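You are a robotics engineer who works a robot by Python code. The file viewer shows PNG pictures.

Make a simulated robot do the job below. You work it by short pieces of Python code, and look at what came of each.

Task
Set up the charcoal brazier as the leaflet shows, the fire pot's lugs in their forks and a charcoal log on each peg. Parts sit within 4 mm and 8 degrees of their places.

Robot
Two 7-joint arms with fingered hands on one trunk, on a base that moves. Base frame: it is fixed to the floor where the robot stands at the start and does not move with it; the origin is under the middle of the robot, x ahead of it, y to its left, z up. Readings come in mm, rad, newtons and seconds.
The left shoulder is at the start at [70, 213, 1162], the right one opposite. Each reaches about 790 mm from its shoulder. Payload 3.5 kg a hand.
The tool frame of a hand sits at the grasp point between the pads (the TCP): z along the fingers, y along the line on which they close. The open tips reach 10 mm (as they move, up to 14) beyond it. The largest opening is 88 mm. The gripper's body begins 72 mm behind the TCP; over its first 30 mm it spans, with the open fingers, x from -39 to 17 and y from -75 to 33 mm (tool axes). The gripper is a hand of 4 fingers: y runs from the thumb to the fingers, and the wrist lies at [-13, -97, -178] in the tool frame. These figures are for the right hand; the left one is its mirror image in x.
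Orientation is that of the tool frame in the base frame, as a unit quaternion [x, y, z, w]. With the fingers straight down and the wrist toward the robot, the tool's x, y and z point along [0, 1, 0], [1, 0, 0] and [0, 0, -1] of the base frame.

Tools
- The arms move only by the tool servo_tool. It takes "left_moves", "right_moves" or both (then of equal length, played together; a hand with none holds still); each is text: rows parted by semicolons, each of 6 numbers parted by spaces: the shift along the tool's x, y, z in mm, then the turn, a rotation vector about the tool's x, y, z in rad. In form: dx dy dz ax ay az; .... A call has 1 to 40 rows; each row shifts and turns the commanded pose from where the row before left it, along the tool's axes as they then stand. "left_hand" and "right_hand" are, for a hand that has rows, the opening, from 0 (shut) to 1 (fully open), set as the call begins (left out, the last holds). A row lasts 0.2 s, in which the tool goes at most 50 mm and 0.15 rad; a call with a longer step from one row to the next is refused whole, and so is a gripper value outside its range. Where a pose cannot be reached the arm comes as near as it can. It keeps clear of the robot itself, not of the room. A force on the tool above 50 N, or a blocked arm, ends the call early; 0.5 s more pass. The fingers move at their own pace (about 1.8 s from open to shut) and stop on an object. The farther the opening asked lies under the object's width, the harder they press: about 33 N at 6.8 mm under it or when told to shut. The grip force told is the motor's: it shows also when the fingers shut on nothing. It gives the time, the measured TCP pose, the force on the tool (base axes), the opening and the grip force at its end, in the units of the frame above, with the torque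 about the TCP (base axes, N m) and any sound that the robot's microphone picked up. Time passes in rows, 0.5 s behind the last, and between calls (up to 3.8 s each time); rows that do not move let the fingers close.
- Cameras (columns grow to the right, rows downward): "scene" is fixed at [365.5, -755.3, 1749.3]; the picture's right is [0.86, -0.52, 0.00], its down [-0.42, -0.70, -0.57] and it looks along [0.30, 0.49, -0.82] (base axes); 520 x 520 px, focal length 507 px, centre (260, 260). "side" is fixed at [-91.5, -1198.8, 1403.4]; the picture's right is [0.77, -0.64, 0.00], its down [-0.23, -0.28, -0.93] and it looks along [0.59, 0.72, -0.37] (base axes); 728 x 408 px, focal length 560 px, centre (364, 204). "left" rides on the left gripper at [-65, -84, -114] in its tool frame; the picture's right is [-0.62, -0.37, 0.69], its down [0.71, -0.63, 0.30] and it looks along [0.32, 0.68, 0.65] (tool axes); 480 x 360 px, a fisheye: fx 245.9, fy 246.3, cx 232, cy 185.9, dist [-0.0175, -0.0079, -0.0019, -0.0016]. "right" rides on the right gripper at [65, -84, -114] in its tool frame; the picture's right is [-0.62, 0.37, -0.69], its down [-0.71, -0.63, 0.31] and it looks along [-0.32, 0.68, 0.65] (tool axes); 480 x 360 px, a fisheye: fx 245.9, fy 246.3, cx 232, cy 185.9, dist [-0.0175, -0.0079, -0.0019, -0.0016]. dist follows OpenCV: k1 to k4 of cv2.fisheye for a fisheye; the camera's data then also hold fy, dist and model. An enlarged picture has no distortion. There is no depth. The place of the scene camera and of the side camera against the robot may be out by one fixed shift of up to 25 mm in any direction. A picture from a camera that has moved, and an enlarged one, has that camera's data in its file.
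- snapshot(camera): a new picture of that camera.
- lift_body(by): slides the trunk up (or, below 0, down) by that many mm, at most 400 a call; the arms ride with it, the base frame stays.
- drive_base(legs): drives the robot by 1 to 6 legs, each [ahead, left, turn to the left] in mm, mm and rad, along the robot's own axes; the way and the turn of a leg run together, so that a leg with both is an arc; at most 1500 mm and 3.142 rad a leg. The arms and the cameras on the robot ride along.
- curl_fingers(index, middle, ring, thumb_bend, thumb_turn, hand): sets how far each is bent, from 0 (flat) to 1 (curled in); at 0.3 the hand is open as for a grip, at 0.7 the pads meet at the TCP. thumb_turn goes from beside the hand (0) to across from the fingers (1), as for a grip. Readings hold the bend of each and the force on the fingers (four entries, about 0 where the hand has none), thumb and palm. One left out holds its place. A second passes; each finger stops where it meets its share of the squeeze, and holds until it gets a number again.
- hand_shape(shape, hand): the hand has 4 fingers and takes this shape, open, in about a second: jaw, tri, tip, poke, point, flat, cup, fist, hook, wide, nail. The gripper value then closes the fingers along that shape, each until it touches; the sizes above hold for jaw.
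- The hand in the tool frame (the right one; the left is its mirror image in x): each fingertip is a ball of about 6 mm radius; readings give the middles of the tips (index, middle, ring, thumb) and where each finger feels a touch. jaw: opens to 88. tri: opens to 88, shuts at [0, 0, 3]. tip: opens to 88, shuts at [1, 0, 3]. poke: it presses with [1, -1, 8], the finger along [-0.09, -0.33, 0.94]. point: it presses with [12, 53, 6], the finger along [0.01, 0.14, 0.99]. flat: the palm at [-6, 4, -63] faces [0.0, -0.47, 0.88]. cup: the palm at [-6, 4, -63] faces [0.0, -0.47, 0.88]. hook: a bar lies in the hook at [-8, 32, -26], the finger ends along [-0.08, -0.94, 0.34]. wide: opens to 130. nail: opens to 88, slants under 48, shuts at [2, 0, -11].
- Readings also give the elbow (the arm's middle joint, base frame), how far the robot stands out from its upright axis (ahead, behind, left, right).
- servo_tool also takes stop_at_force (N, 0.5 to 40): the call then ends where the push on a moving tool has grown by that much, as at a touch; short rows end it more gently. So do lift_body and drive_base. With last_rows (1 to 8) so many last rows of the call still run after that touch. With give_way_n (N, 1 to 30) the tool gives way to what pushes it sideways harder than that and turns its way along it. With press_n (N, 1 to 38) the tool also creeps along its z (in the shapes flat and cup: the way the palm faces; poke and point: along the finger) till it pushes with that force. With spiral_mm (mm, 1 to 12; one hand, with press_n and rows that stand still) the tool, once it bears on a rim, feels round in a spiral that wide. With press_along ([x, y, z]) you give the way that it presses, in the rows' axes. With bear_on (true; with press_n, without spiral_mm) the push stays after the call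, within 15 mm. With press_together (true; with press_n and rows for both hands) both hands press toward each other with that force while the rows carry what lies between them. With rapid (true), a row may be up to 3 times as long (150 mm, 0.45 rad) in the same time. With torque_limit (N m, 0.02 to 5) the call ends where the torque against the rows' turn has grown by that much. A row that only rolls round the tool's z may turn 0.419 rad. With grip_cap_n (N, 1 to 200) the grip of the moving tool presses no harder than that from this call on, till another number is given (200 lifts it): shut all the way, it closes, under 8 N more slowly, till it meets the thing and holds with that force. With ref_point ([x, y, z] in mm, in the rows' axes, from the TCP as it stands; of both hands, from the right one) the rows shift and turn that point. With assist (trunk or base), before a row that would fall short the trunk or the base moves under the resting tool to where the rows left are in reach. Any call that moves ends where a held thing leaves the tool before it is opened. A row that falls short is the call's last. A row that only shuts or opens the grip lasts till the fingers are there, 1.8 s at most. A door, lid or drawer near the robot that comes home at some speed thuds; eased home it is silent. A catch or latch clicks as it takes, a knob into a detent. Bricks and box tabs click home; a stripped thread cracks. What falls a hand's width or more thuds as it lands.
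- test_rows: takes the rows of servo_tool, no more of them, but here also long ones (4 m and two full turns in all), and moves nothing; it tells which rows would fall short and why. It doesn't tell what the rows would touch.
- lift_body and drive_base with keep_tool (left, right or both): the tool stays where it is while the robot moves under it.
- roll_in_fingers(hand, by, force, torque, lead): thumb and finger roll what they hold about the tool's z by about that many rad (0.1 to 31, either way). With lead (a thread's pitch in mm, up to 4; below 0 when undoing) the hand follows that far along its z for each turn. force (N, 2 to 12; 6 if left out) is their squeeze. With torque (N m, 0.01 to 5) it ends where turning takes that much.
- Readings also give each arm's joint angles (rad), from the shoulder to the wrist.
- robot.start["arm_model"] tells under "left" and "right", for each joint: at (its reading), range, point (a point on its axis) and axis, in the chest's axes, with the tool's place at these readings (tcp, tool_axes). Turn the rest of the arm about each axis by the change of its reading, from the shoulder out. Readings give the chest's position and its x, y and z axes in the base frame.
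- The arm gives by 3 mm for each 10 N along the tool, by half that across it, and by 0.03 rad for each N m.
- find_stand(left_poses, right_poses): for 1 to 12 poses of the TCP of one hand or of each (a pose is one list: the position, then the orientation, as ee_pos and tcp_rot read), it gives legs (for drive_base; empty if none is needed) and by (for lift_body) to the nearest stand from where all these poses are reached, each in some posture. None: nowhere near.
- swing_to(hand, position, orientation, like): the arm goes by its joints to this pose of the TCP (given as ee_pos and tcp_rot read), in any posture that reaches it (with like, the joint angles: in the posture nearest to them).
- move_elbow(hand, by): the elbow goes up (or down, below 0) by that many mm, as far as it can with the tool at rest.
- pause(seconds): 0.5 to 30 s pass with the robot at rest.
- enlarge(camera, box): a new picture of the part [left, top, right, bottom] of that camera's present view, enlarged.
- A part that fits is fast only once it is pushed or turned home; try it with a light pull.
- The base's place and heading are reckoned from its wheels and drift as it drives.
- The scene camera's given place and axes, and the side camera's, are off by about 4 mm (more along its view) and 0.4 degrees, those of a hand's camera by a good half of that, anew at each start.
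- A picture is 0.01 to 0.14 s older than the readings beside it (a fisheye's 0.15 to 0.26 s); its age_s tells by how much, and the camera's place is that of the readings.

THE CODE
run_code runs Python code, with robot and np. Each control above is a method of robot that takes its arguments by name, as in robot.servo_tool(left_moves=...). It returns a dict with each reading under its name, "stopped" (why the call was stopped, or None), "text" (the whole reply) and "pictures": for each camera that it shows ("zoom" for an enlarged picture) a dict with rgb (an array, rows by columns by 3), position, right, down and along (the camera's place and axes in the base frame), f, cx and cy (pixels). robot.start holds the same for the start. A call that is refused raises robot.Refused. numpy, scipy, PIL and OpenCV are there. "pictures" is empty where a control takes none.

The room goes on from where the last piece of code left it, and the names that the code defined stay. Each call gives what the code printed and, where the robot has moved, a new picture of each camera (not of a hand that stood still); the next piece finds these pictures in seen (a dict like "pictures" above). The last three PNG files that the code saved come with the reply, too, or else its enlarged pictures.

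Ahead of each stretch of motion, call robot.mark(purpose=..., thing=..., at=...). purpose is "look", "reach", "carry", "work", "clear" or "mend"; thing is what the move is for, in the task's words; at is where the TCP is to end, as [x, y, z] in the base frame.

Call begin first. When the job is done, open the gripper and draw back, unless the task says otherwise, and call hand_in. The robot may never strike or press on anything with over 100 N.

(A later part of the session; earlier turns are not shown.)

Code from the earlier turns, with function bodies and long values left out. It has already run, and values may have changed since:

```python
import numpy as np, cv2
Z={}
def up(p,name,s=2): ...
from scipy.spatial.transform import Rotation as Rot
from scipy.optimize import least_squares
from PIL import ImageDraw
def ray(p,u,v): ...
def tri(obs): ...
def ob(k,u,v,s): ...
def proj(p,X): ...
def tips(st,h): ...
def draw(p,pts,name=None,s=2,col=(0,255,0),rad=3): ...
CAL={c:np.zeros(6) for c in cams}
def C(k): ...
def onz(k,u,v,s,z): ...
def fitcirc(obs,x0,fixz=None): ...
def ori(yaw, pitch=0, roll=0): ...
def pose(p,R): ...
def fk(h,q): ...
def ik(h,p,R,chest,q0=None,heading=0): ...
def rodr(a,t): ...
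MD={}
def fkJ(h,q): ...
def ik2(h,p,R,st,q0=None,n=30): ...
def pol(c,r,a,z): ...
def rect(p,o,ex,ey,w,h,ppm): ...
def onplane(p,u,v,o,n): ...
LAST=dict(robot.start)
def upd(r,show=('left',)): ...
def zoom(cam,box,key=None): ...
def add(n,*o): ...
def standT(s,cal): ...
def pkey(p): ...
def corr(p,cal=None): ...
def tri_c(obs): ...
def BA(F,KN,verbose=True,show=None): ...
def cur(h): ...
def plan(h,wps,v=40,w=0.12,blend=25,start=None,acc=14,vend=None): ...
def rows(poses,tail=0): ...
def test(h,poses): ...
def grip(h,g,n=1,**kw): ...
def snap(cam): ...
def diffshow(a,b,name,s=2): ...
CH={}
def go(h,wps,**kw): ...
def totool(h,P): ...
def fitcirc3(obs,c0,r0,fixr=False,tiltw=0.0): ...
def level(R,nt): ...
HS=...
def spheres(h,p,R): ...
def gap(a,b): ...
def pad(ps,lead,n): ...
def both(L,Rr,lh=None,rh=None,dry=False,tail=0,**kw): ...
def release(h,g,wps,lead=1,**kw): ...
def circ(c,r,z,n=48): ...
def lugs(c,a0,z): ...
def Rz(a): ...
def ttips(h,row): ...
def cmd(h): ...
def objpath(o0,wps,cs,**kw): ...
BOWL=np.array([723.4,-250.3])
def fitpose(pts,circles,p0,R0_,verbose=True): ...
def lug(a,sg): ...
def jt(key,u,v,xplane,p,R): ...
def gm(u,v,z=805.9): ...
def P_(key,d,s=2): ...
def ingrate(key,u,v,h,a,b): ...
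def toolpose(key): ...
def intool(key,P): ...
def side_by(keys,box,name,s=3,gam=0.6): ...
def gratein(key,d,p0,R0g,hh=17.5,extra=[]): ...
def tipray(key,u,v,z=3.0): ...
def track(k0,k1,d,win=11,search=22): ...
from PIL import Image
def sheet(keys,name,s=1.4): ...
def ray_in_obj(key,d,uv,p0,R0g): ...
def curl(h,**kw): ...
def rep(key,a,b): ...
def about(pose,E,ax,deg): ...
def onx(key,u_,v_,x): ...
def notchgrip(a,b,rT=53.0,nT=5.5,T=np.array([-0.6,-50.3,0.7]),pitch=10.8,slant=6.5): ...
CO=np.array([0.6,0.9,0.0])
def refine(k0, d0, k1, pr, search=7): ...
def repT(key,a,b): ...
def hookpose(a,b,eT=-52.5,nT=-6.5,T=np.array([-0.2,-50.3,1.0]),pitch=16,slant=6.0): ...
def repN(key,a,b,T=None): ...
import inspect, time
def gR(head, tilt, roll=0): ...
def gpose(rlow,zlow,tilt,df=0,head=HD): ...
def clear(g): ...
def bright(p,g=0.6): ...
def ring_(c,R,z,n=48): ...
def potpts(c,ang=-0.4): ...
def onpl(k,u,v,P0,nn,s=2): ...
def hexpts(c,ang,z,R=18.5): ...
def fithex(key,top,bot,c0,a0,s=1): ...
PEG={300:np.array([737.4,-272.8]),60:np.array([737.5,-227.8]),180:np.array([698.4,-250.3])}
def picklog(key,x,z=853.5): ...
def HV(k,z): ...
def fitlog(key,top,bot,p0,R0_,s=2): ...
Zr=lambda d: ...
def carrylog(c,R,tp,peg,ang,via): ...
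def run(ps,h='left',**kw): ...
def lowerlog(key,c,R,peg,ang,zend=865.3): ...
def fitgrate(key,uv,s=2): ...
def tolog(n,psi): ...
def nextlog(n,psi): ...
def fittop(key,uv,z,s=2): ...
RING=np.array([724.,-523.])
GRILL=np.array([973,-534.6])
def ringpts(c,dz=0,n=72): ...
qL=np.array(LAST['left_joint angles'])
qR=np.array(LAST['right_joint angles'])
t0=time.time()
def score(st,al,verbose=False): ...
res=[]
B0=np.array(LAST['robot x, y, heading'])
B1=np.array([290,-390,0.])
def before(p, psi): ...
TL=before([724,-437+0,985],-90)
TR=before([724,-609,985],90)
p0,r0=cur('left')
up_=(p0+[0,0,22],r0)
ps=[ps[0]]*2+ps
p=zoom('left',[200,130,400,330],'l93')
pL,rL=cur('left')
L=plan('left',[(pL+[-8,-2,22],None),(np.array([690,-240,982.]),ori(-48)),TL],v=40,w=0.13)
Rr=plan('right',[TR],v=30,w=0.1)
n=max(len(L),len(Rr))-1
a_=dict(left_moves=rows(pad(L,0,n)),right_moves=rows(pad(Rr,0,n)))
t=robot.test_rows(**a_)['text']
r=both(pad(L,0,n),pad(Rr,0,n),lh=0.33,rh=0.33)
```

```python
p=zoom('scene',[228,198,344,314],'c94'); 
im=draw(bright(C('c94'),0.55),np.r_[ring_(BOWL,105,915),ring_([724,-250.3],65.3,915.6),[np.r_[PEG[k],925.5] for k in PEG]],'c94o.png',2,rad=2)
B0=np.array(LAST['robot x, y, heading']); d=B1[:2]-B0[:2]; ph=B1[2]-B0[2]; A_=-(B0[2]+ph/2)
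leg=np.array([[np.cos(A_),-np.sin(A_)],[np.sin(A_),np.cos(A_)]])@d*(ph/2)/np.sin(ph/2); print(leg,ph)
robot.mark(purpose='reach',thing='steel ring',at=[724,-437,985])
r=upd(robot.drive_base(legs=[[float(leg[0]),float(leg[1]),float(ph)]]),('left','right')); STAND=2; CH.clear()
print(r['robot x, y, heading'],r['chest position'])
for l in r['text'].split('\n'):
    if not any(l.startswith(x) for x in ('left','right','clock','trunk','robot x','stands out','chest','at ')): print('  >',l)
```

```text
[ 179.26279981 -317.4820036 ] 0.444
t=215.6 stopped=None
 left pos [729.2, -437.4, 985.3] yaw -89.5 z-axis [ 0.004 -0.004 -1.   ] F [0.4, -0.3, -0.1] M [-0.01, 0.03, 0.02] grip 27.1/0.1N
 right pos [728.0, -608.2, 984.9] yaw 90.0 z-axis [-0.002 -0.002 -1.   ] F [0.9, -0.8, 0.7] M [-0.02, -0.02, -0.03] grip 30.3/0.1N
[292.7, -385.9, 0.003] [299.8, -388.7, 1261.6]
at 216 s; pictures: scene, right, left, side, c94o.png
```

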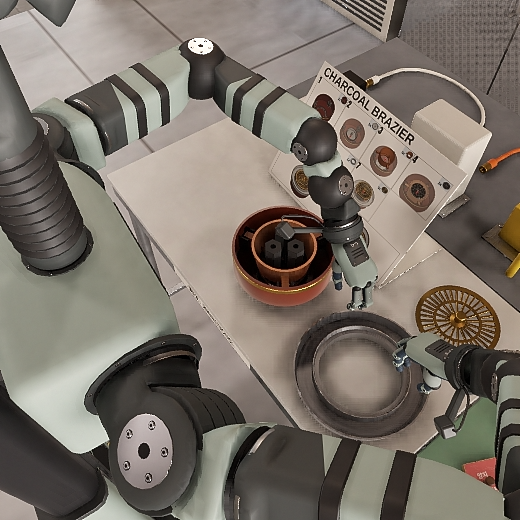

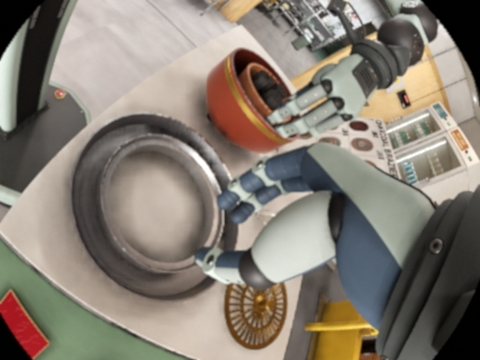

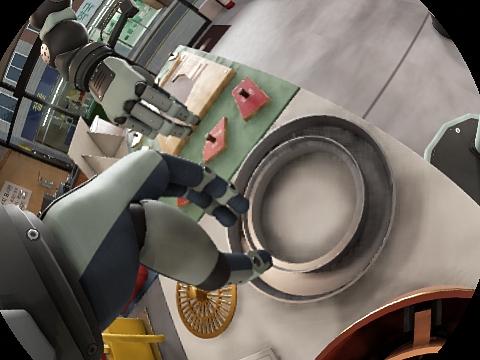

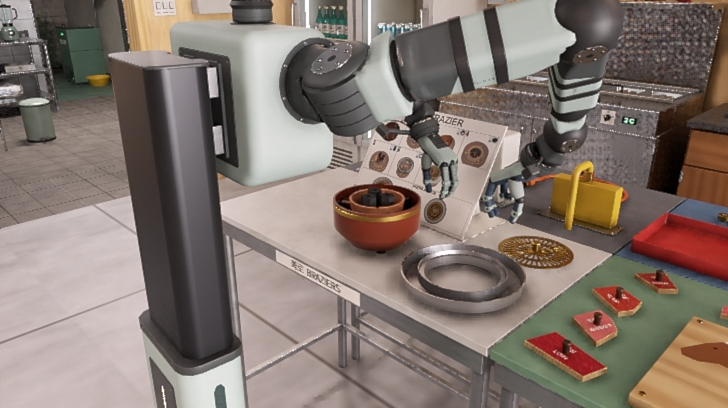

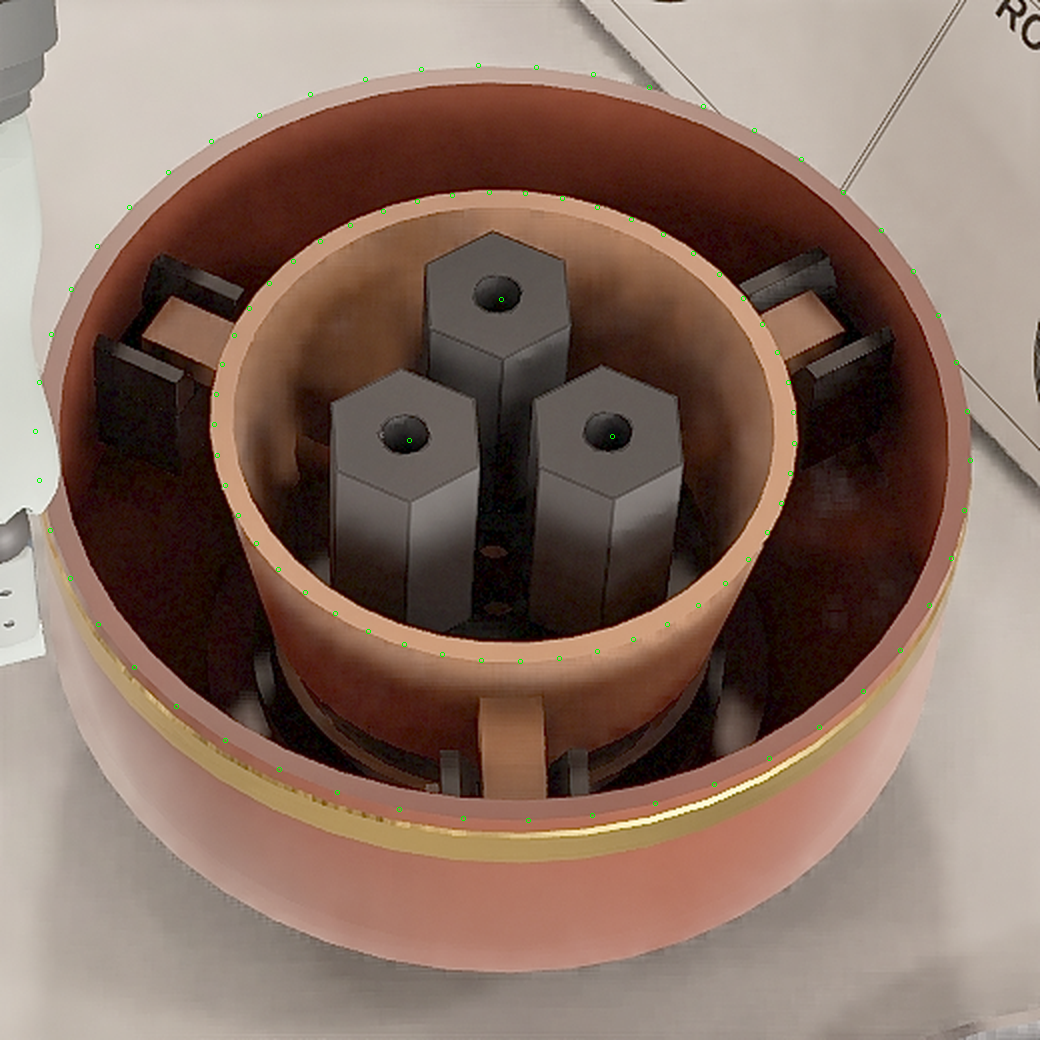

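```python
print(HS)
def drawsph(key,h,pose,name,s):
    p=C(key); im=Image.fromarray(p['rgb']); im=im.resize((int(im.width*s),int(im.height*s)),Image.LANCZOS); d=ImageDraw.Draw(im)
    P,rr=spheres(h,*pose)
    for c,r_ in zip(P,rr):
        u,v=proj(p,c)[0]*s; q=r_*p['f']/np.linalg.norm(c-p['position'])*s; d.ellipse([u-q,v-q,u+q,v+q],outline=(0,255,0))
    im.save(name)
p=zoom('scene',[265,150,425,320],'c95'); drawsph('c95','left',cur('left'),'c95.png',2)
def bowlclear(h,pose):
    P,rr=spheres(h,*pose); r_=np.hypot(P[:,0]-BOWL[0],P[:,1]-BOWL[1]); c=np.hypot(np.maximum(r_-106,0),np.maximum(P[:,2]-915.6,0))-rr; return c.min().round(1),int(c.argmin())
for al in (0,10,20,30):
    u=np.array([-np.sin(np.radians(al)),np.cos(np.radians(al))])
    print(al,[bowlclear('left',(np.r_[RING+86*u,822],ori(al-90,pt))) for pt in (0,-5,-10)],round(score((292.7,-386,1162,0),al),2),round(score((292.7,-386,1210,0),al),2),round(score((292.7,-386,1260,0),al),2))
p=zoom('left',[210,105,410,305],'l95'); draw(bright(C('l95'),0.7),np.r_[ring_(RING,128.6,834),ring_(RING,92,835.6)],'l95.png',2,rad=2)
p=zoom('right',[60,105,260,305],'r95'); draw(bright(C('r95'),0.7),np.r_[ring_(RING,128.6,834),ring_(RING,92,835.6)],'r95.png',2,rad=2)
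```

```text
[[   0.  -19.    3.    8.]
 [   0.  -28.  -14.    9.]
 [  -2.  -32.  -42.   10.]
 [   0.  -25.  -65.   14.]
 [  -5.   18.    3.    7.]
 [   9.   18.    3.    7.]
 [  23.   18.    0.    7.]
 [  -7.   28.  -28.    8.]
 [  10.   34.  -28.    8.]
 [  28.   28.  -28.    8.]
 [  -8.   23.  -67.   10.]
 [  12.   24.  -70.   11.]
 [  30.   20.  -67.   10.]
 [  13.    0.  -78.   22.]
 [  13.  -36.  -98.   32.]
 [  13.  -64. -134.   36.]
 [  13.  -97. -178.   45.]
 [ -70.  -92. -124.   18.]
 [ -40.  -70. -112.    9.]]
0 [(np.float64(8.0), 15), (np.float64(18.1), 15), (np.float64(28.6), 15)] 0.62 0.58 0.53
10 [(np.float64(8.0), 15), (np.float64(17.9), 15), (np.float64(28.2), 15)] 0.52 0.54 0.55
20 [(np.float64(12.6), 15), (np.float64(22.4), 15), (np.float64(32.3), 15)] 0.38 0.4 0.46
30 [(np.float64(23.9), 15), (np.float64(32.6), 15), (np.float64(41.3), 15)] 0.25 0.28 0.34
at 216 s; pictures: c95.png, l95.png, r95.png
```

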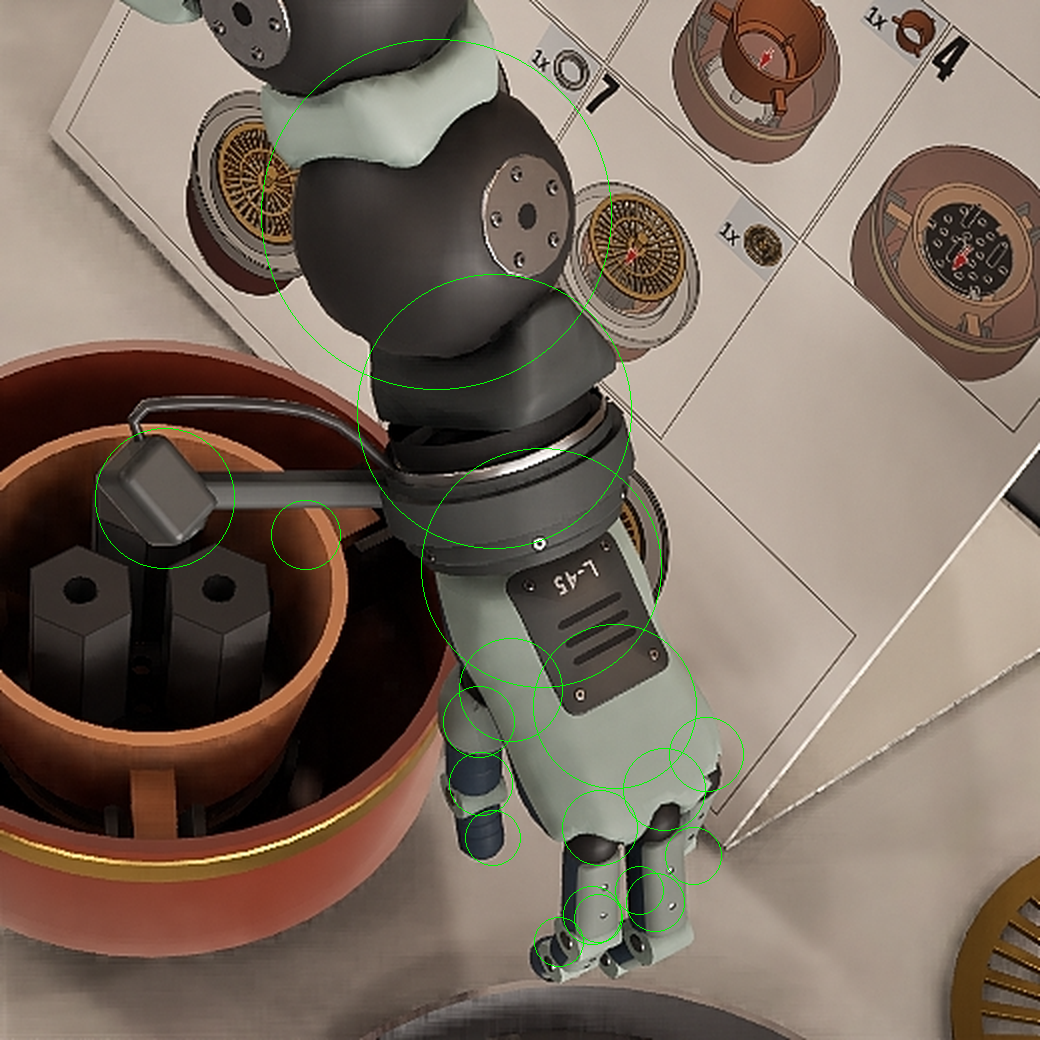

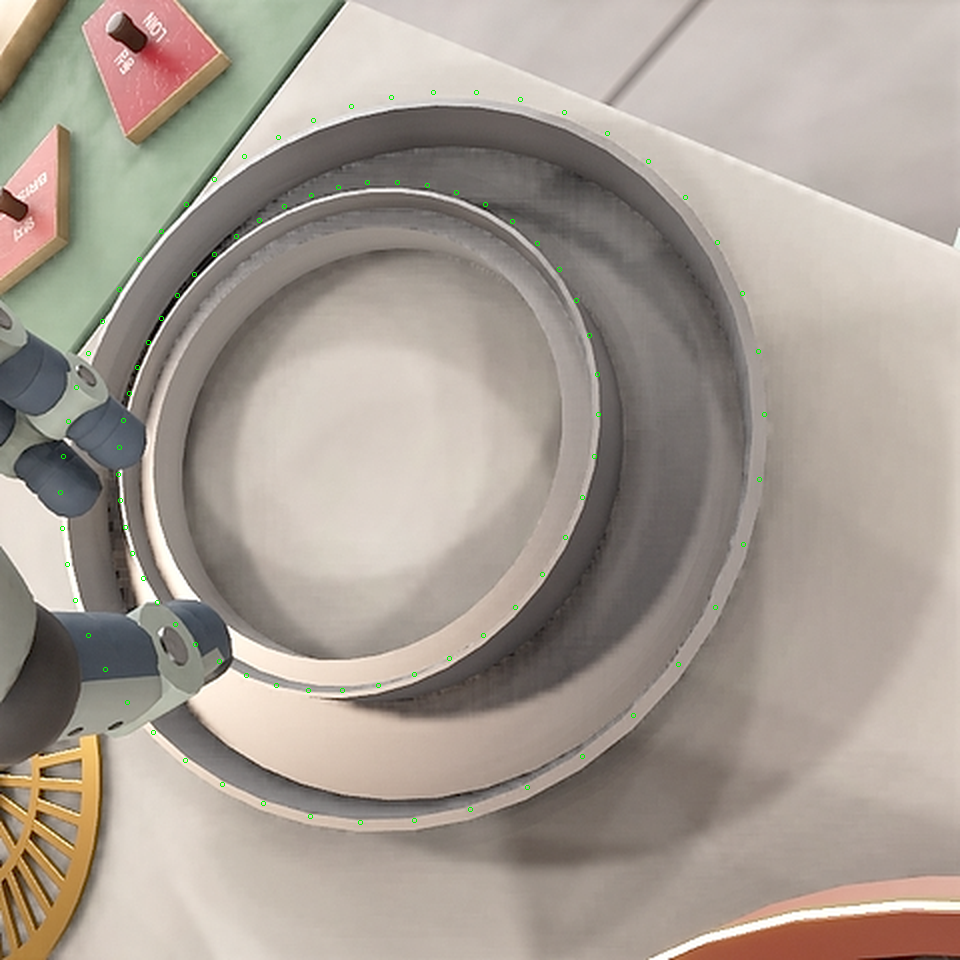

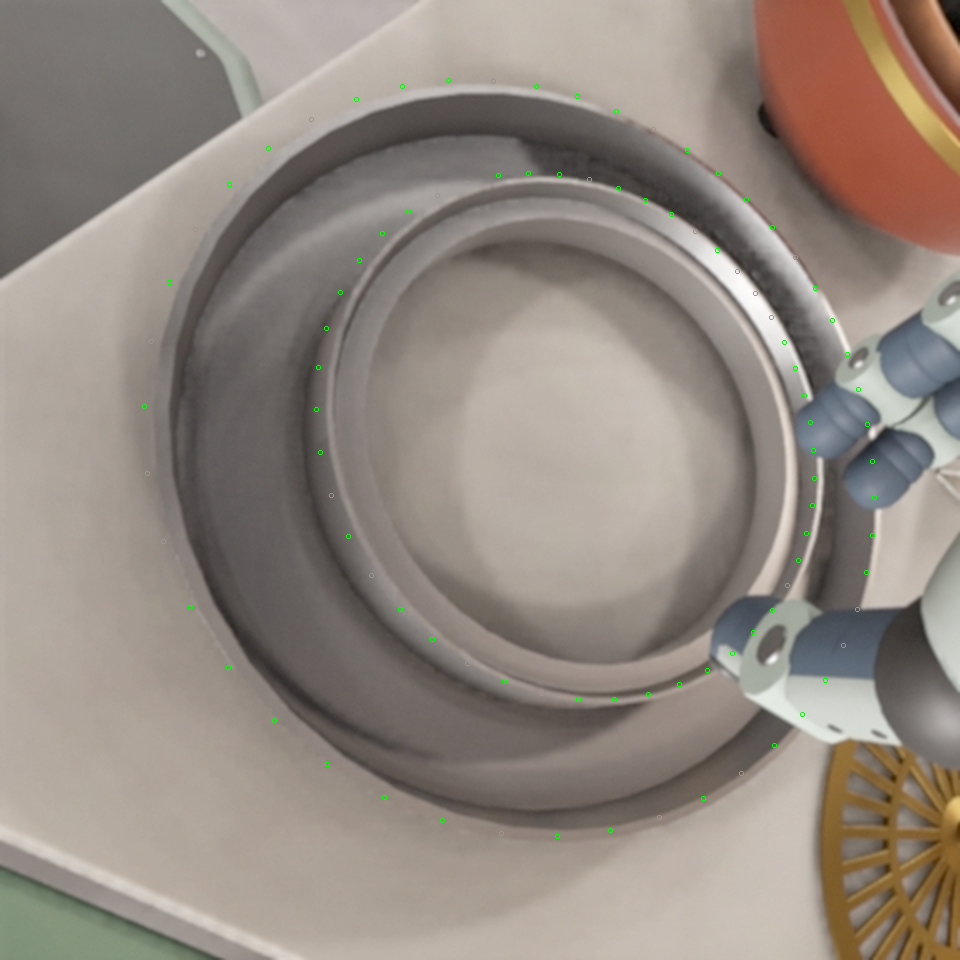

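```python
print(bowlclear('left',(cur('left')[0]-[0,0,100],cur('left')[1])))
robot.mark(purpose='reach',thing='steel ring',at=[729,-437,885])
r=upd(robot.lift_body(by=-100),('left','right')); CH.clear()
print(r['chest position'],r['left_joint angles'],r['right_joint angles'])
p=zoom('left',[205,70,455,320],'l96'); draw(bright(C('l96'),0.7),np.r_[ring_(RING,128.6,834),ring_(RING,92,835.6),ring_(RING,80,827.5)],'l96.png',2,rad=2)
p=zoom('right',[15,70,265,320],'r96'); draw(bright(C('r96'),0.7),np.r_[ring_(RING,128.6,834),ring_(RING,92,835.6),ring_(RING,80,827.5)],'r96.png',2,rad=2)
```

```text
(np.float64(40.3), 2)
t=217.4 stopped=None
 left pos [726.5, -436.6, 885.9] yaw -89.5 z-axis [ 0.004 -0.004 -1.   ] F [-0.5, 0.5, 0.1] M [-0.01, 0.0, 0.03] grip 27.1/0.0N
 right pos [727.3, -609.0, 885.2] yaw 90.0 z-axis [ 0.    -0.002 -1.   ] F [0.6, 0.6, -1.1] M [0.0, 0.0, -0.03] grip 30.3/0.1N
[297.5, -388.3, 1162.6] [1.538, 0.382, 1.459, 1.714, 0.817, -0.099, -1.792] [2.154, 0.897, 0.52, 1.852, 0.372, -0.578, -2.093]
at 217 s; pictures: scene, right, left, side, l96.png, r96.png
```

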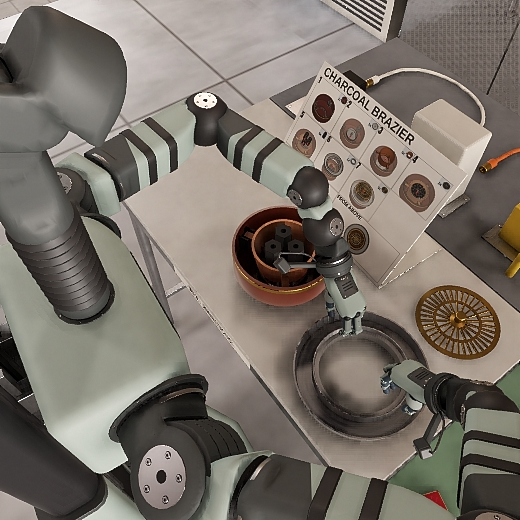

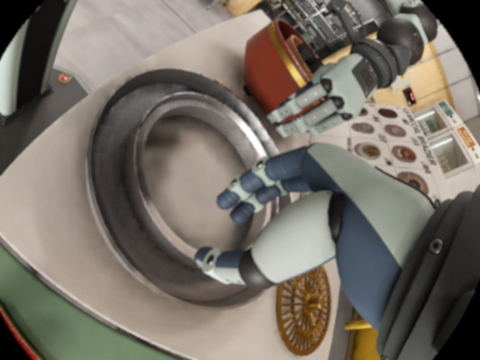

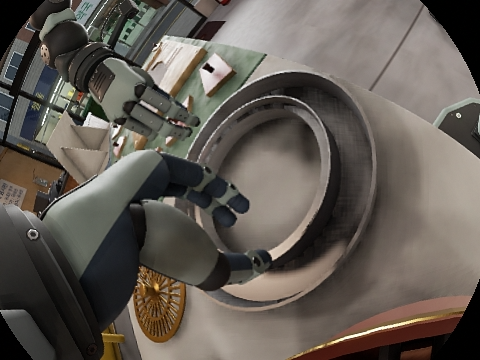

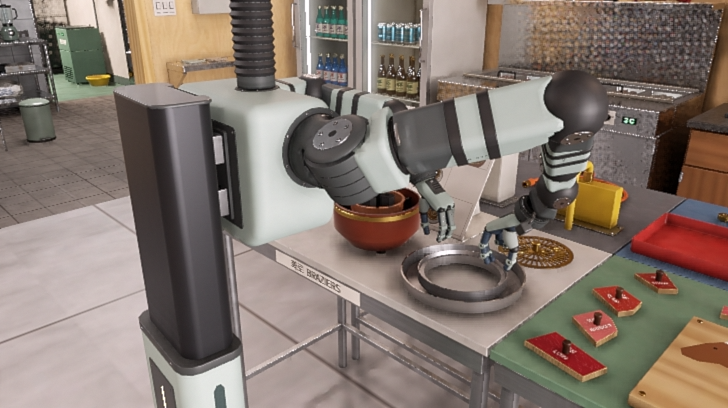

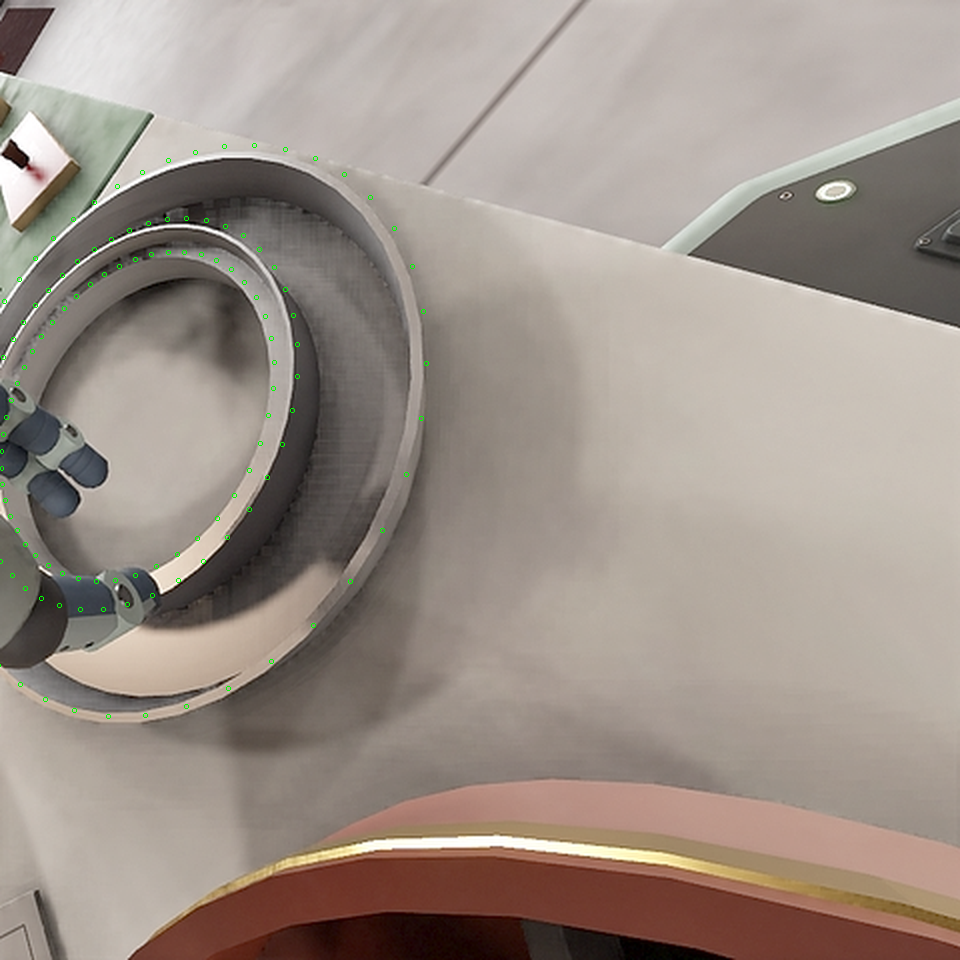

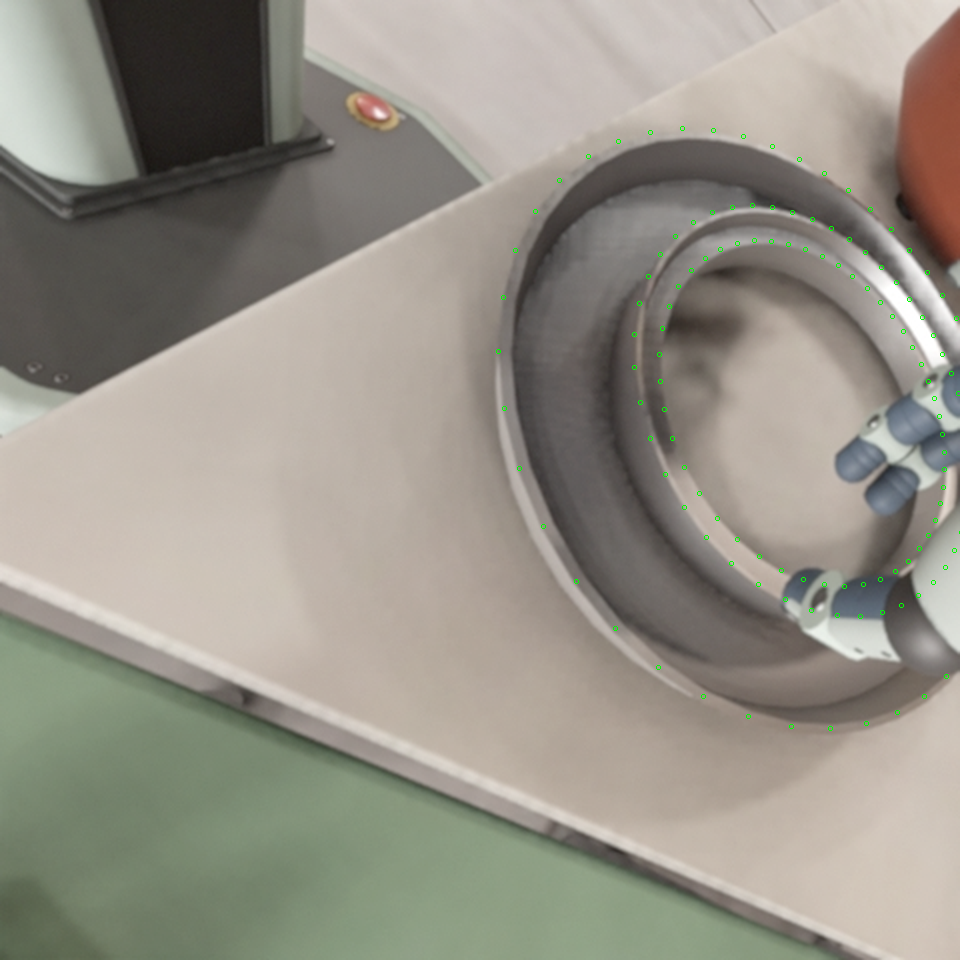

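```python
I_=Rot.identity()
def fitring(key,outer,lip,c0,s=2,extra=[]):
    c,R=fitpose([],[(128.3,34.3,key,s,outer),(92,35.6,key,s,lip)]+extra,np.array(c0,float),I_); return c,R
def fitflat(key,obs,c0,s=2):
    # level ring: only x,y,z free
    def res(x):
        r=[]
        for R_,z,uv in obs:
            for u,v in uv:
                P=onz(key,u,v,s,x[2]+z); r.append(np.hypot(P[0]-x[0],P[1]-x[1])-R_)
        return r
    o=least_squares(res,c0,loss='soft_l1',f_scale=0.7); print(key,o.x.round(1),'rms %.2f max %.1f'%(np.sqrt(np.mean(o.fun**2)),np.abs(o.fun).max())); return o.x
lo=[(250,151),(200,157),(150,175),(100,205),(50,260),(310,162),(370,205),(410,280),(425,370),(422,440),(400,520),(360,580),(300,640),(230,692),(150,720),(80,718),(20,690)]
ll=[(180,224),(130,234),(80,262),(30,315),(230,236),(275,280),(294,350),(287,430),(255,510),(210,565),(170,592)]
ro=[(700,134),(640,141),(570,175),(522,245),(497,350),(500,440),(525,530),(570,600),(640,665),(720,708),(820,732),(900,715),(770,150),(850,197)]
rl=[(760,208),(700,220),(660,260),(638,340),(645,420),(675,495),(720,555),(770,595),(820,222),(880,270)]
cL=fitflat('l96',[(128.3,34.3,lo),(92,35.6,ll)],[724,-521,800]); cR=fitflat('r96',[(128.3,34.3,ro),(92,35.6,rl)],[724,-521,800])
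fitring('l96',lo,ll,cL); fitring('r96',ro,rl,cR)
print(toolpose('l96')[0],cur('left')[0],toolpose('r96')[0],cur('right')[0])
# where the right hand's tips show in its camera: offset between camera tool frame and readings
tp=toolpose('r96'); T=np.array(LAST['right_fingertips']); print(T)
p=zoom('right',[185,170,275,290],'r96t'); draw(C('r96t'),[tp[0]+tp[1].apply(t) for t in T],'r96t.png',2)
tp=toolpose('l96'); T=np.array(LAST['left_fingertips']); print(T)
p=zoom('left',[195,170,285,290],'l96t'); draw(C('l96t'),[tp[0]+tp[1].apply(t-CO) for t in T],'l96t.png',2)
```

```text
l96 [ 725.9 -521.4  799.3] rms 2.18 max 10.4
r96 [ 725.  -524.2  799.2] rms 1.39 max 3.6
pose [ 725.8 -521.3  799.3] rot vs nominal (deg) [ 0.2  0.  -7.9] res [ 0.3 -0.1 -0.6 -0.9 -5.5  0.8  0.1 -0.9  0.   1.8  3.3  1.4 -1.  -0.7 -0.3 -0.  -0.   0.2  0.7  1.4  1.2 -0.6 -0.9 -1.2 -0.5  0.7  0.8 -0.2]
pose [ 725.  -524.4  799.9] rot vs nominal (deg) [-0.3 -0.4 30.3] res [-0.  -0.9  0.  -0.9  0.4  2.8  4.9  4.1  2.  -0.4 -0.4 -0.2 -0.  -0.6  0.9  0.6 -0.8 -1.8 -1.1 -0.6 -0.5 -0.3  2.1 -0.4]
[ 728.11532552 -437.26943975  886.05949253] [ 726.5 -436.6  885.9] [ 728.03572129 -609.1703218   884.68128744] [ 727.3 -609.   885.2]
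[[  6.6  20.1   2.7]
 [ -6.6  20.9   2.7]
 [-20.8  -5.8 -46.5]
 [ -0.2 -20.9   1.7]]
[[ -7.1  20.2   4.9]
 [  7.1  19.2   3.1]
 [ 21.1  -6.  -47.5]
 [  0.1 -20.6   3.7]]
at 217 s; pictures: r96t.png, l96t.png
```

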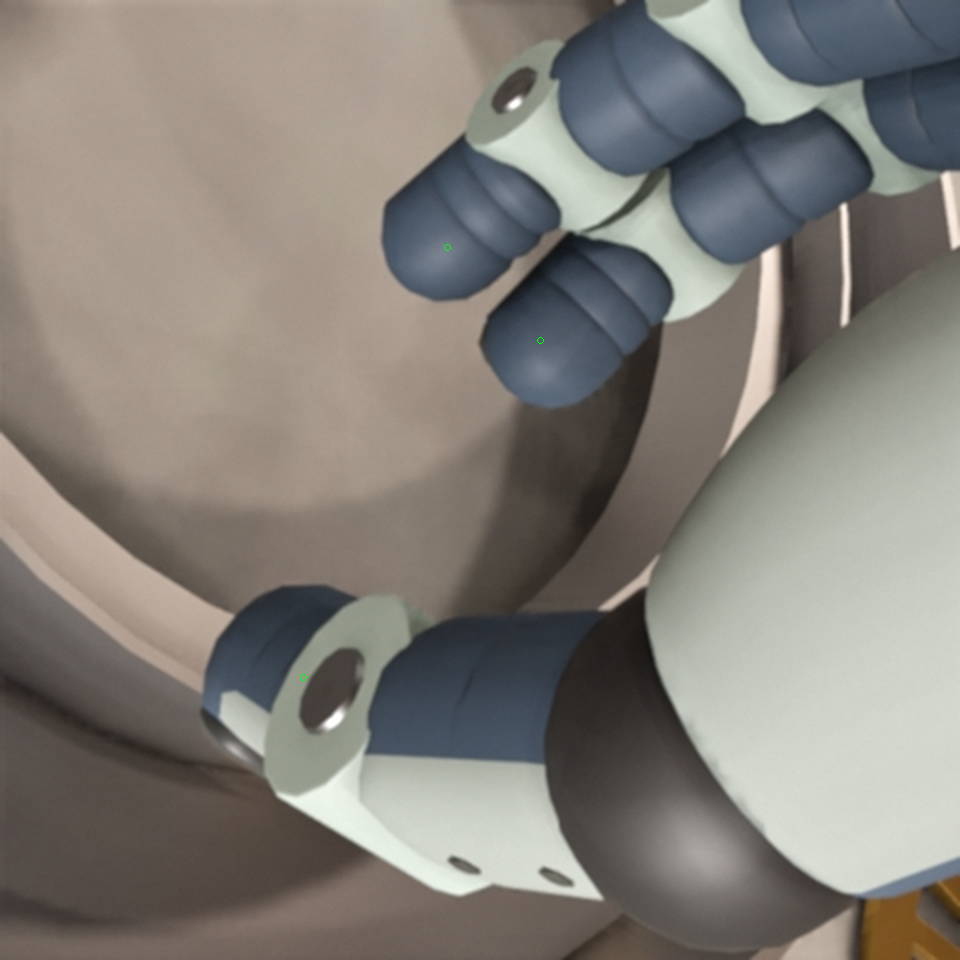

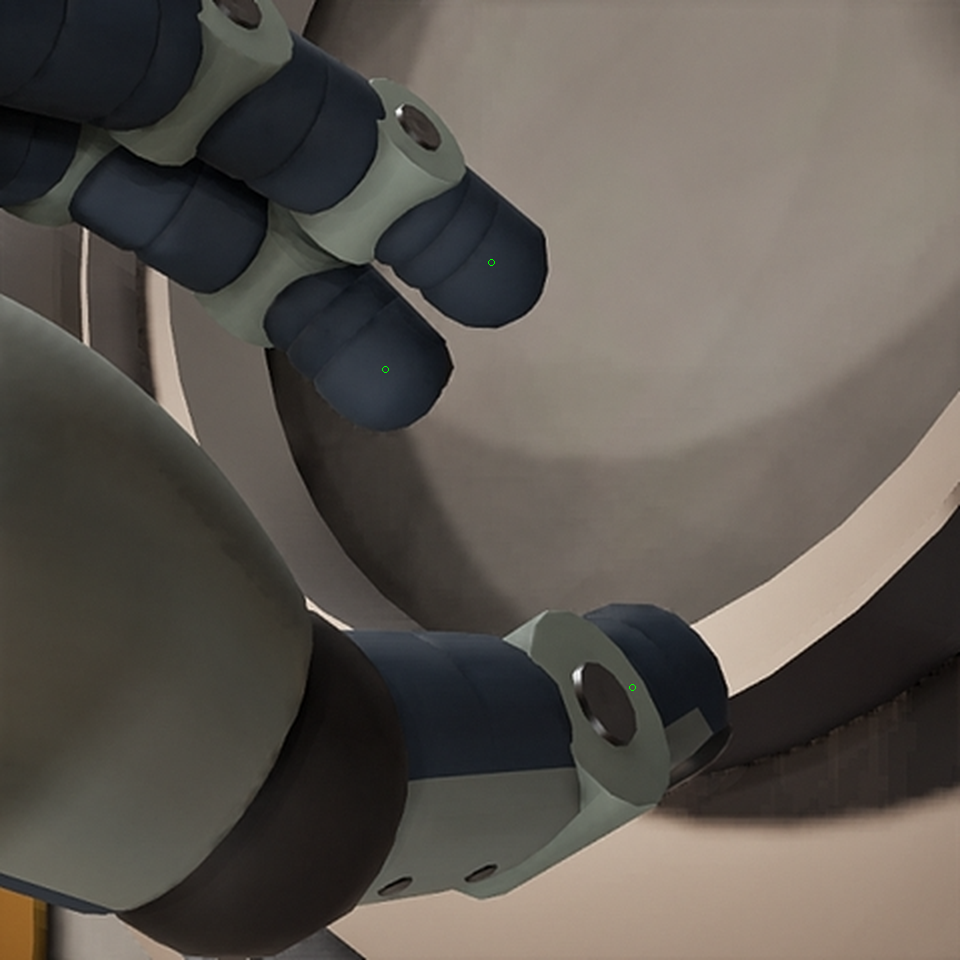

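```python
from scipy.ndimage import gaussian_filter, map_coordinates
from scipy.optimize import minimize
_G={}
def grads(key,sg):
    if (key,sg) not in _G:
        A=np.log(Z[key]['rgb'].astype(float)+20)
        _G[(key,sg)]=([gaussian_filter(A[...,c],sg,order=(0,1)) for c in range(3)],[gaussian_filter(A[...,c],sg,order=(1,0)) for c in range(3)])
    return _G[(key,sg)]
TH=np.linspace(0,2*np.pi,240,endpoint=False)
def escore(key,p,circles,c,R,sg):
    gx,gy=grads(key,sg); H,W=gx[0].shape; tot=0
    for R_,z in circles:
        P=R.apply(np.c_[R_*np.cos(TH),R_*np.sin(TH),z+0*TH])+c; dep=(P-p['position'])@p['along']; q=proj(p,P); t=np.roll(q,-1,0)-np.roll(q,1,0); t/=np.linalg.norm(t,axis=1)[:,None]+1e-9
        ok=(dep>5)&(q[:,0]>1)&(q[:,0]<W-2)&(q[:,1]>1)&(q[:,1]<H-2); co=[q[ok,1]-.5,q[ok,0]-.5]
        g=np.sqrt(sum((map_coordinates(gx[k],co,order=1)*t[ok,1]-map_coordinates(gy[k],co,order=1)*t[ok,0])**2 for k in range(3)))
        tot+=np.sqrt(g+1e-4).sum()
    return tot
def efit(keys,circles,c0,R0_=I_,tilt=False,fixz=False,span=4,verbose=True):
    keys=[keys] if isinstance(keys,str) else keys; Ps={k:C(k) for k in keys}; c0=np.array(c0,float)
    def pose(x): return c0+x[:3]*[1,1,0 if fixz else 1],(Rot.from_rotvec([x[3]/100,x[4]/100,0])*R0_ if tilt else R0_)
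    f=lambda x,sg:-sum(escore(k,Ps[k],circles,*pose(x),sg) for k in keys)
    g=np.arange(-span,span+.1,1.0); best=min(((f(np.array([i,j,k,0,0.]),1.2),i,j,k) for i in g for j in g for k in ((0,) if fixz else (-2,0,2)))); x=np.array([*best[1:],0,0.])
    for sg in (1.2,0.8):
        o=minimize(f,x,args=(sg,),method='Nelder-Mead',options=dict(xatol=.03,fatol=.02,initial_simplex=np.r_[[x],x+0.8*np.eye(5)])); x=o.x
    c,R=pose(x)
    if verbose: print(keys,c.round(1),'lean',np.degrees(R.apply([0,0,1])[:2]).round(2),'score',round(-o.fun))
    return c,R
RC=[(128.3,34.3),(125.3,34.3),(92,35.6),(89.3,35.6),(80,27.5),(80,8)]
c_,_=efit(['c92','s92'],RC,[724,-523,800])
# refine the section from the two fixed cameras
Ps={k:C(k) for k in ('c92','s92')}; RC2=[]
for R_,z in RC:
    b_=max((sum(escore(k,Ps[k],[(R_+i,z+j)],c_,I_,0.8) for k in Ps),R_+i,z+j) for i in np.arange(-1.2,1.3,.2) for j in np.arange(-1.6,1.7,.2)); RC2.append((round(b_[1],1),round(b_[2],1)))
print(RC2); RC=RC2; RINGF,_=efit(['c92','s92'],RC,c_)
zoom('left',[160,65,390,315],'l97'); zoom('right',[80,65,310,315],'r97')
cL,_=efit('l97',RC,[725,-521,800]); cR,_=efit('r97',RC,[725,-523,800]); efit('l95',RC,[725,-521,800]); efit('r95',RC,[726,-523,800])
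def drawc(key,circles,c,R,name,s=2,g=0.7): draw(bright(C(key),g),np.concatenate([R.apply(ring_([0,0],R_,z,60))+c for R_,z in circles]),name,s,rad=2)
drawc('l97',RC,cL,I_,'l97.png'); drawc('r97',RC,cR,I_,'r97.png')
```

```text
['c92', 's92'] [ 723.2 -523.8  800.7] lean [0. 0.] score 1079
[(np.float64(128.7), np.float64(33.9)), (np.float64(125.7), np.float64(34.1)), (np.float64(92.0), np.float64(35.8)), (np.float64(90.3), np.float64(36.6)), (np.float64(79.8), np.float64(28.1)), (np.float64(80.8), np.float64(6.8))]
['c92', 's92'] [ 723.3 -523.7  800.6] lean [0. 0.] score 1300
['l97'] [ 726.5 -522.2  800. ] lean [0. 0.] score 707
['r97'] [ 725.3 -524.1  800.6] lean [0. 0.] score 558
['l95'] [ 725.4 -521.4  799.2] lean [0. 0.] score 765
['r95'] [ 726.8 -522.9  801.5] lean [0. 0.] score 590
at 217 s; pictures: l97.png, r97.png
```

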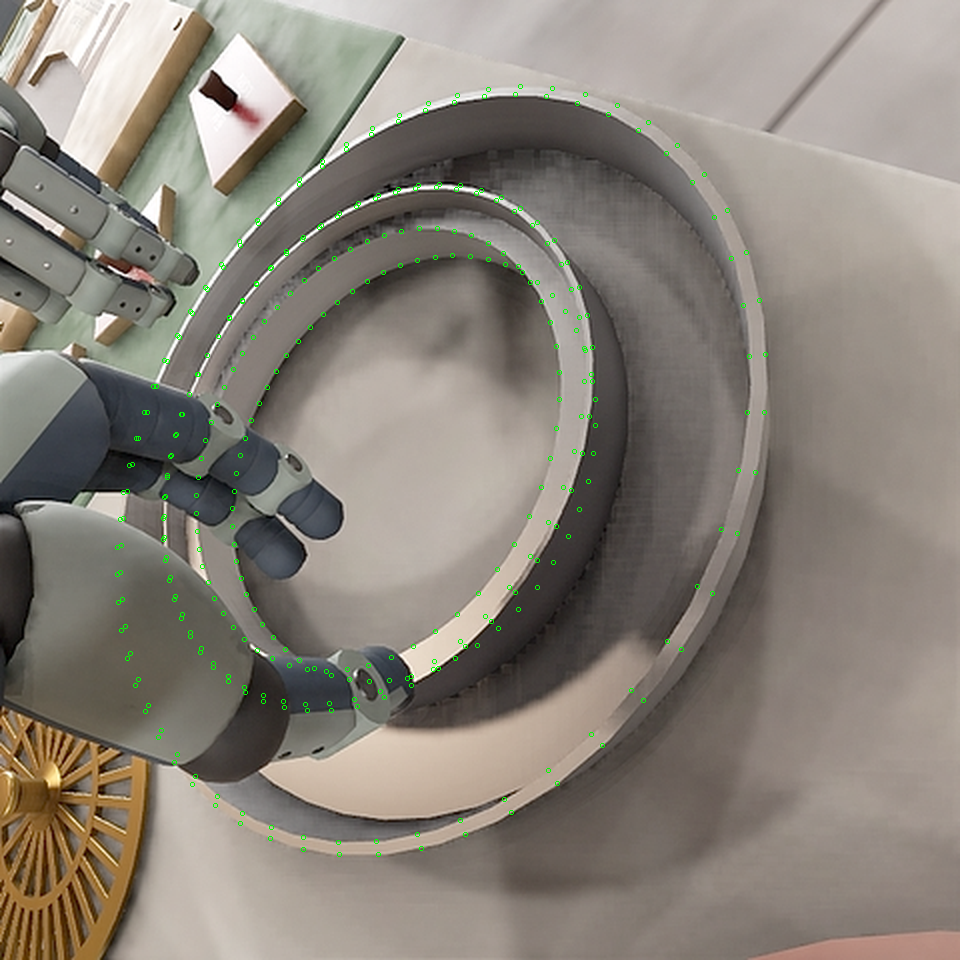

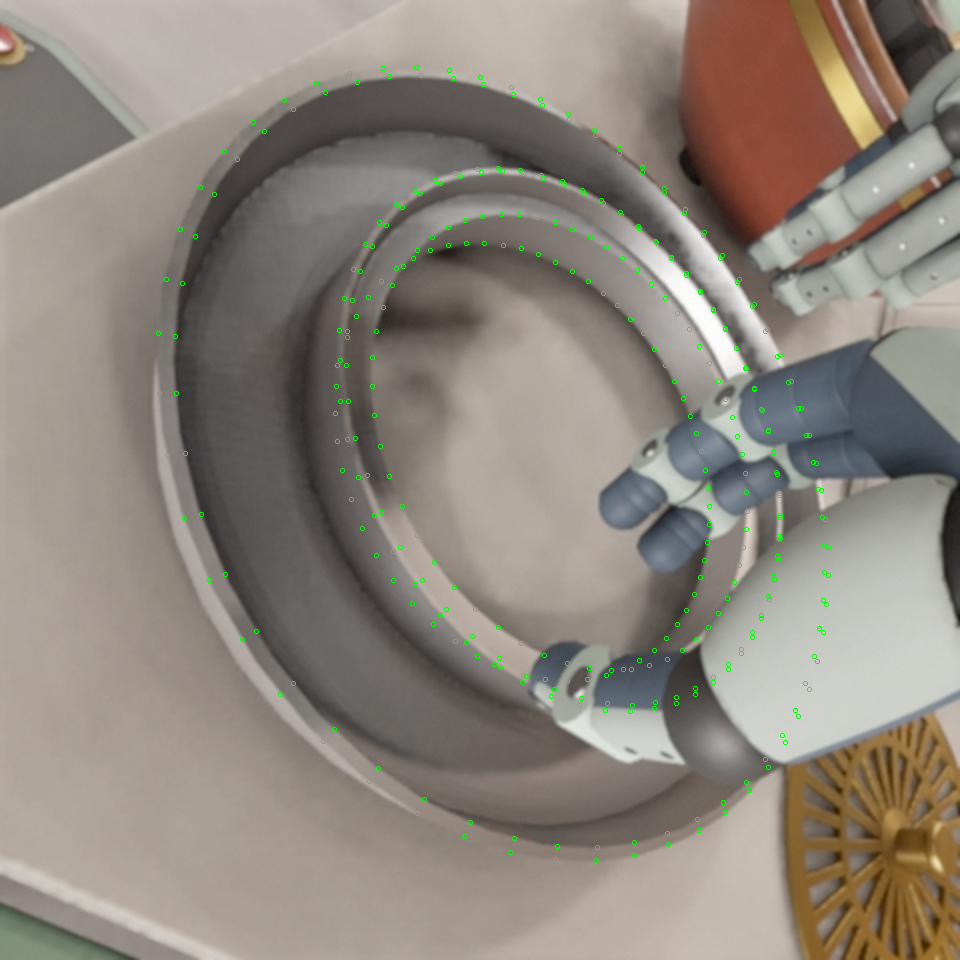

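```python
tl=toolpose('l97'); tr=toolpose('r97')
RL=ori(-90,-6); RR=ori(90,-6)
gL=cL+[0,85.75,23.2+3]-RL.apply([0,0,3])*[1,1,0]-[0,0,3]+RL.apply(CO); gR_=cR+[0,-85.75,23.2]-RR.apply([0,0,3])*[1,1,0]
print(gL,gR_)
L=plan('left',[(gL+[0,0,28],RL),(gL,RL)],start=tl,v=16,w=0.05,blend=12,acc=8,vend=3); Rr=plan('right',[(gR_+[0,0,28],RR),(gR_,RR)],start=tr,v=16,w=0.05,blend=12,acc=8,vend=3)
n=max(len(L),len(Rr))-1; L=pad(L,0,n); Rr=pad(Rr,0,n)
print([bowlclear('left',x)[0] for x in L]); both(L,Rr,dry=True)
t=robot.test_rows(left_moves=rows(L),right_moves=rows(Rr))['text']; assert 'every row is in reach' in t
robot.mark(purpose='reach',thing='steel ring',at=[726,-436,823])
r=both(L,Rr)
zoom('left',[130,40,390,330],'l98'); zoom('right',[80,40,340,330],'r98')
c1L,_=efit('l98',RC,cL); c1R,_=efit('r98',RC,cR)
def ringrep(key,h,c,R=I_):
    tp=toolpose(key); T=np.array(LAST[h+'_fingertips'])[[0,1,3]]-(CO if h=='left' else 0); g=R.inv().apply(tp[0]+tp[1].apply(T)-c)
    print(h,'tips x',g[:,0].round(1),'r',np.hypot(g[:,0],g[:,1]).round(1),'z',g[:,2].round(1))
ringrep('l98','left',c1L); ringrep('r98','right',c1R)
drawc('l98',RC,c1L,I_,'l98.png'); drawc('r98',RC,c1R,I_,'r98.png')
p=zoom('side',[385,185,535,320],'s98'); up(p,'s98.png',1.5)
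```

```text
[ 727.13710202 -437.61833523  823.09684292] [ 725.25863279 -609.55579296  823.84687888]
[np.float64(40.2), np.float64(40.0), np.float64(40.9), np.float64(36.9), np.float64(32.4), np.float64(28.6), np.float64(26.5), np.float64(23.1), np.float64(21.6)]
8 rows; gaps [88, 87, 86, 83, 83, 82, 82, 82, 82]
every row is in reach
left fingertips at the last pose, as now bent (base frame): [[720.0, -457.0, 816.0], [734.0, -457.0, 817.0], [748.0, -436.0, 869.0], [727.0, -416.0, 821.0]]
right fingertips at the last pose, as now bent (base frame): [[718.0, -589.0, 819.0], [732.0, -588.0, 819.0], [746.0, -610.0, 871.0], [725.0, -630.0, 825.0]]
t=219.5 stopped=None
 left pos [726.7, -437.4, 822.1] yaw -89.9 z-axis [-0.     0.106 -0.994] F [-0.3, -0.5, 0.3] M [0.0, 0.0, 0.0] grip 27.1/0.0N
 right pos [724.7, -609.4, 823.7] yaw 90.1 z-axis [-0.002 -0.106 -0.994] F [-0.4, 0.9, -0.1] M [-0.02, 0.0, 0.03] grip 30.3/0.1N
   left err [-0.4  0.2 -1. ] [ 0.07 -0.01  0.11] tips [[-7.1, 20.2, 4.9], [7.1, 19.2, 3.1], [21.1, -6.0, -47.5], [0.1, -20.6, 3.7]] [0.1, 0.0, 0.0, 0.0, 0.0, 0.0]
   right err [-0.6  0.2 -0.1] [-0.07  0.12  0.11] tips [[6.6, 20.1, 2.7], [-6.6, 20.9, 2.7], [-20.8, -5.8, -46.5], [-0.2, -20.9, 1.7]] [0.0, 0.0, 0.0, 0.0, 0.0, 0.0]
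['l98'] [ 727.  -522.4  800.5] lean [0. 0.] score 626
['r98'] [ 725.1 -523.9  800.2] lean [0. 0.] score 477
left tips x [-6.8  7.4  0.4] r [ 66.8  67.6 106.9] z [16.  17.9 21.5]
right tips x [-6.5  6.7  0.4] r [ 65.9  65.1 106.2] z [18.4 18.3 23.8]
at 219 s; pictures: scene, right, left, side, l98.png, r98.png, s98.png
```

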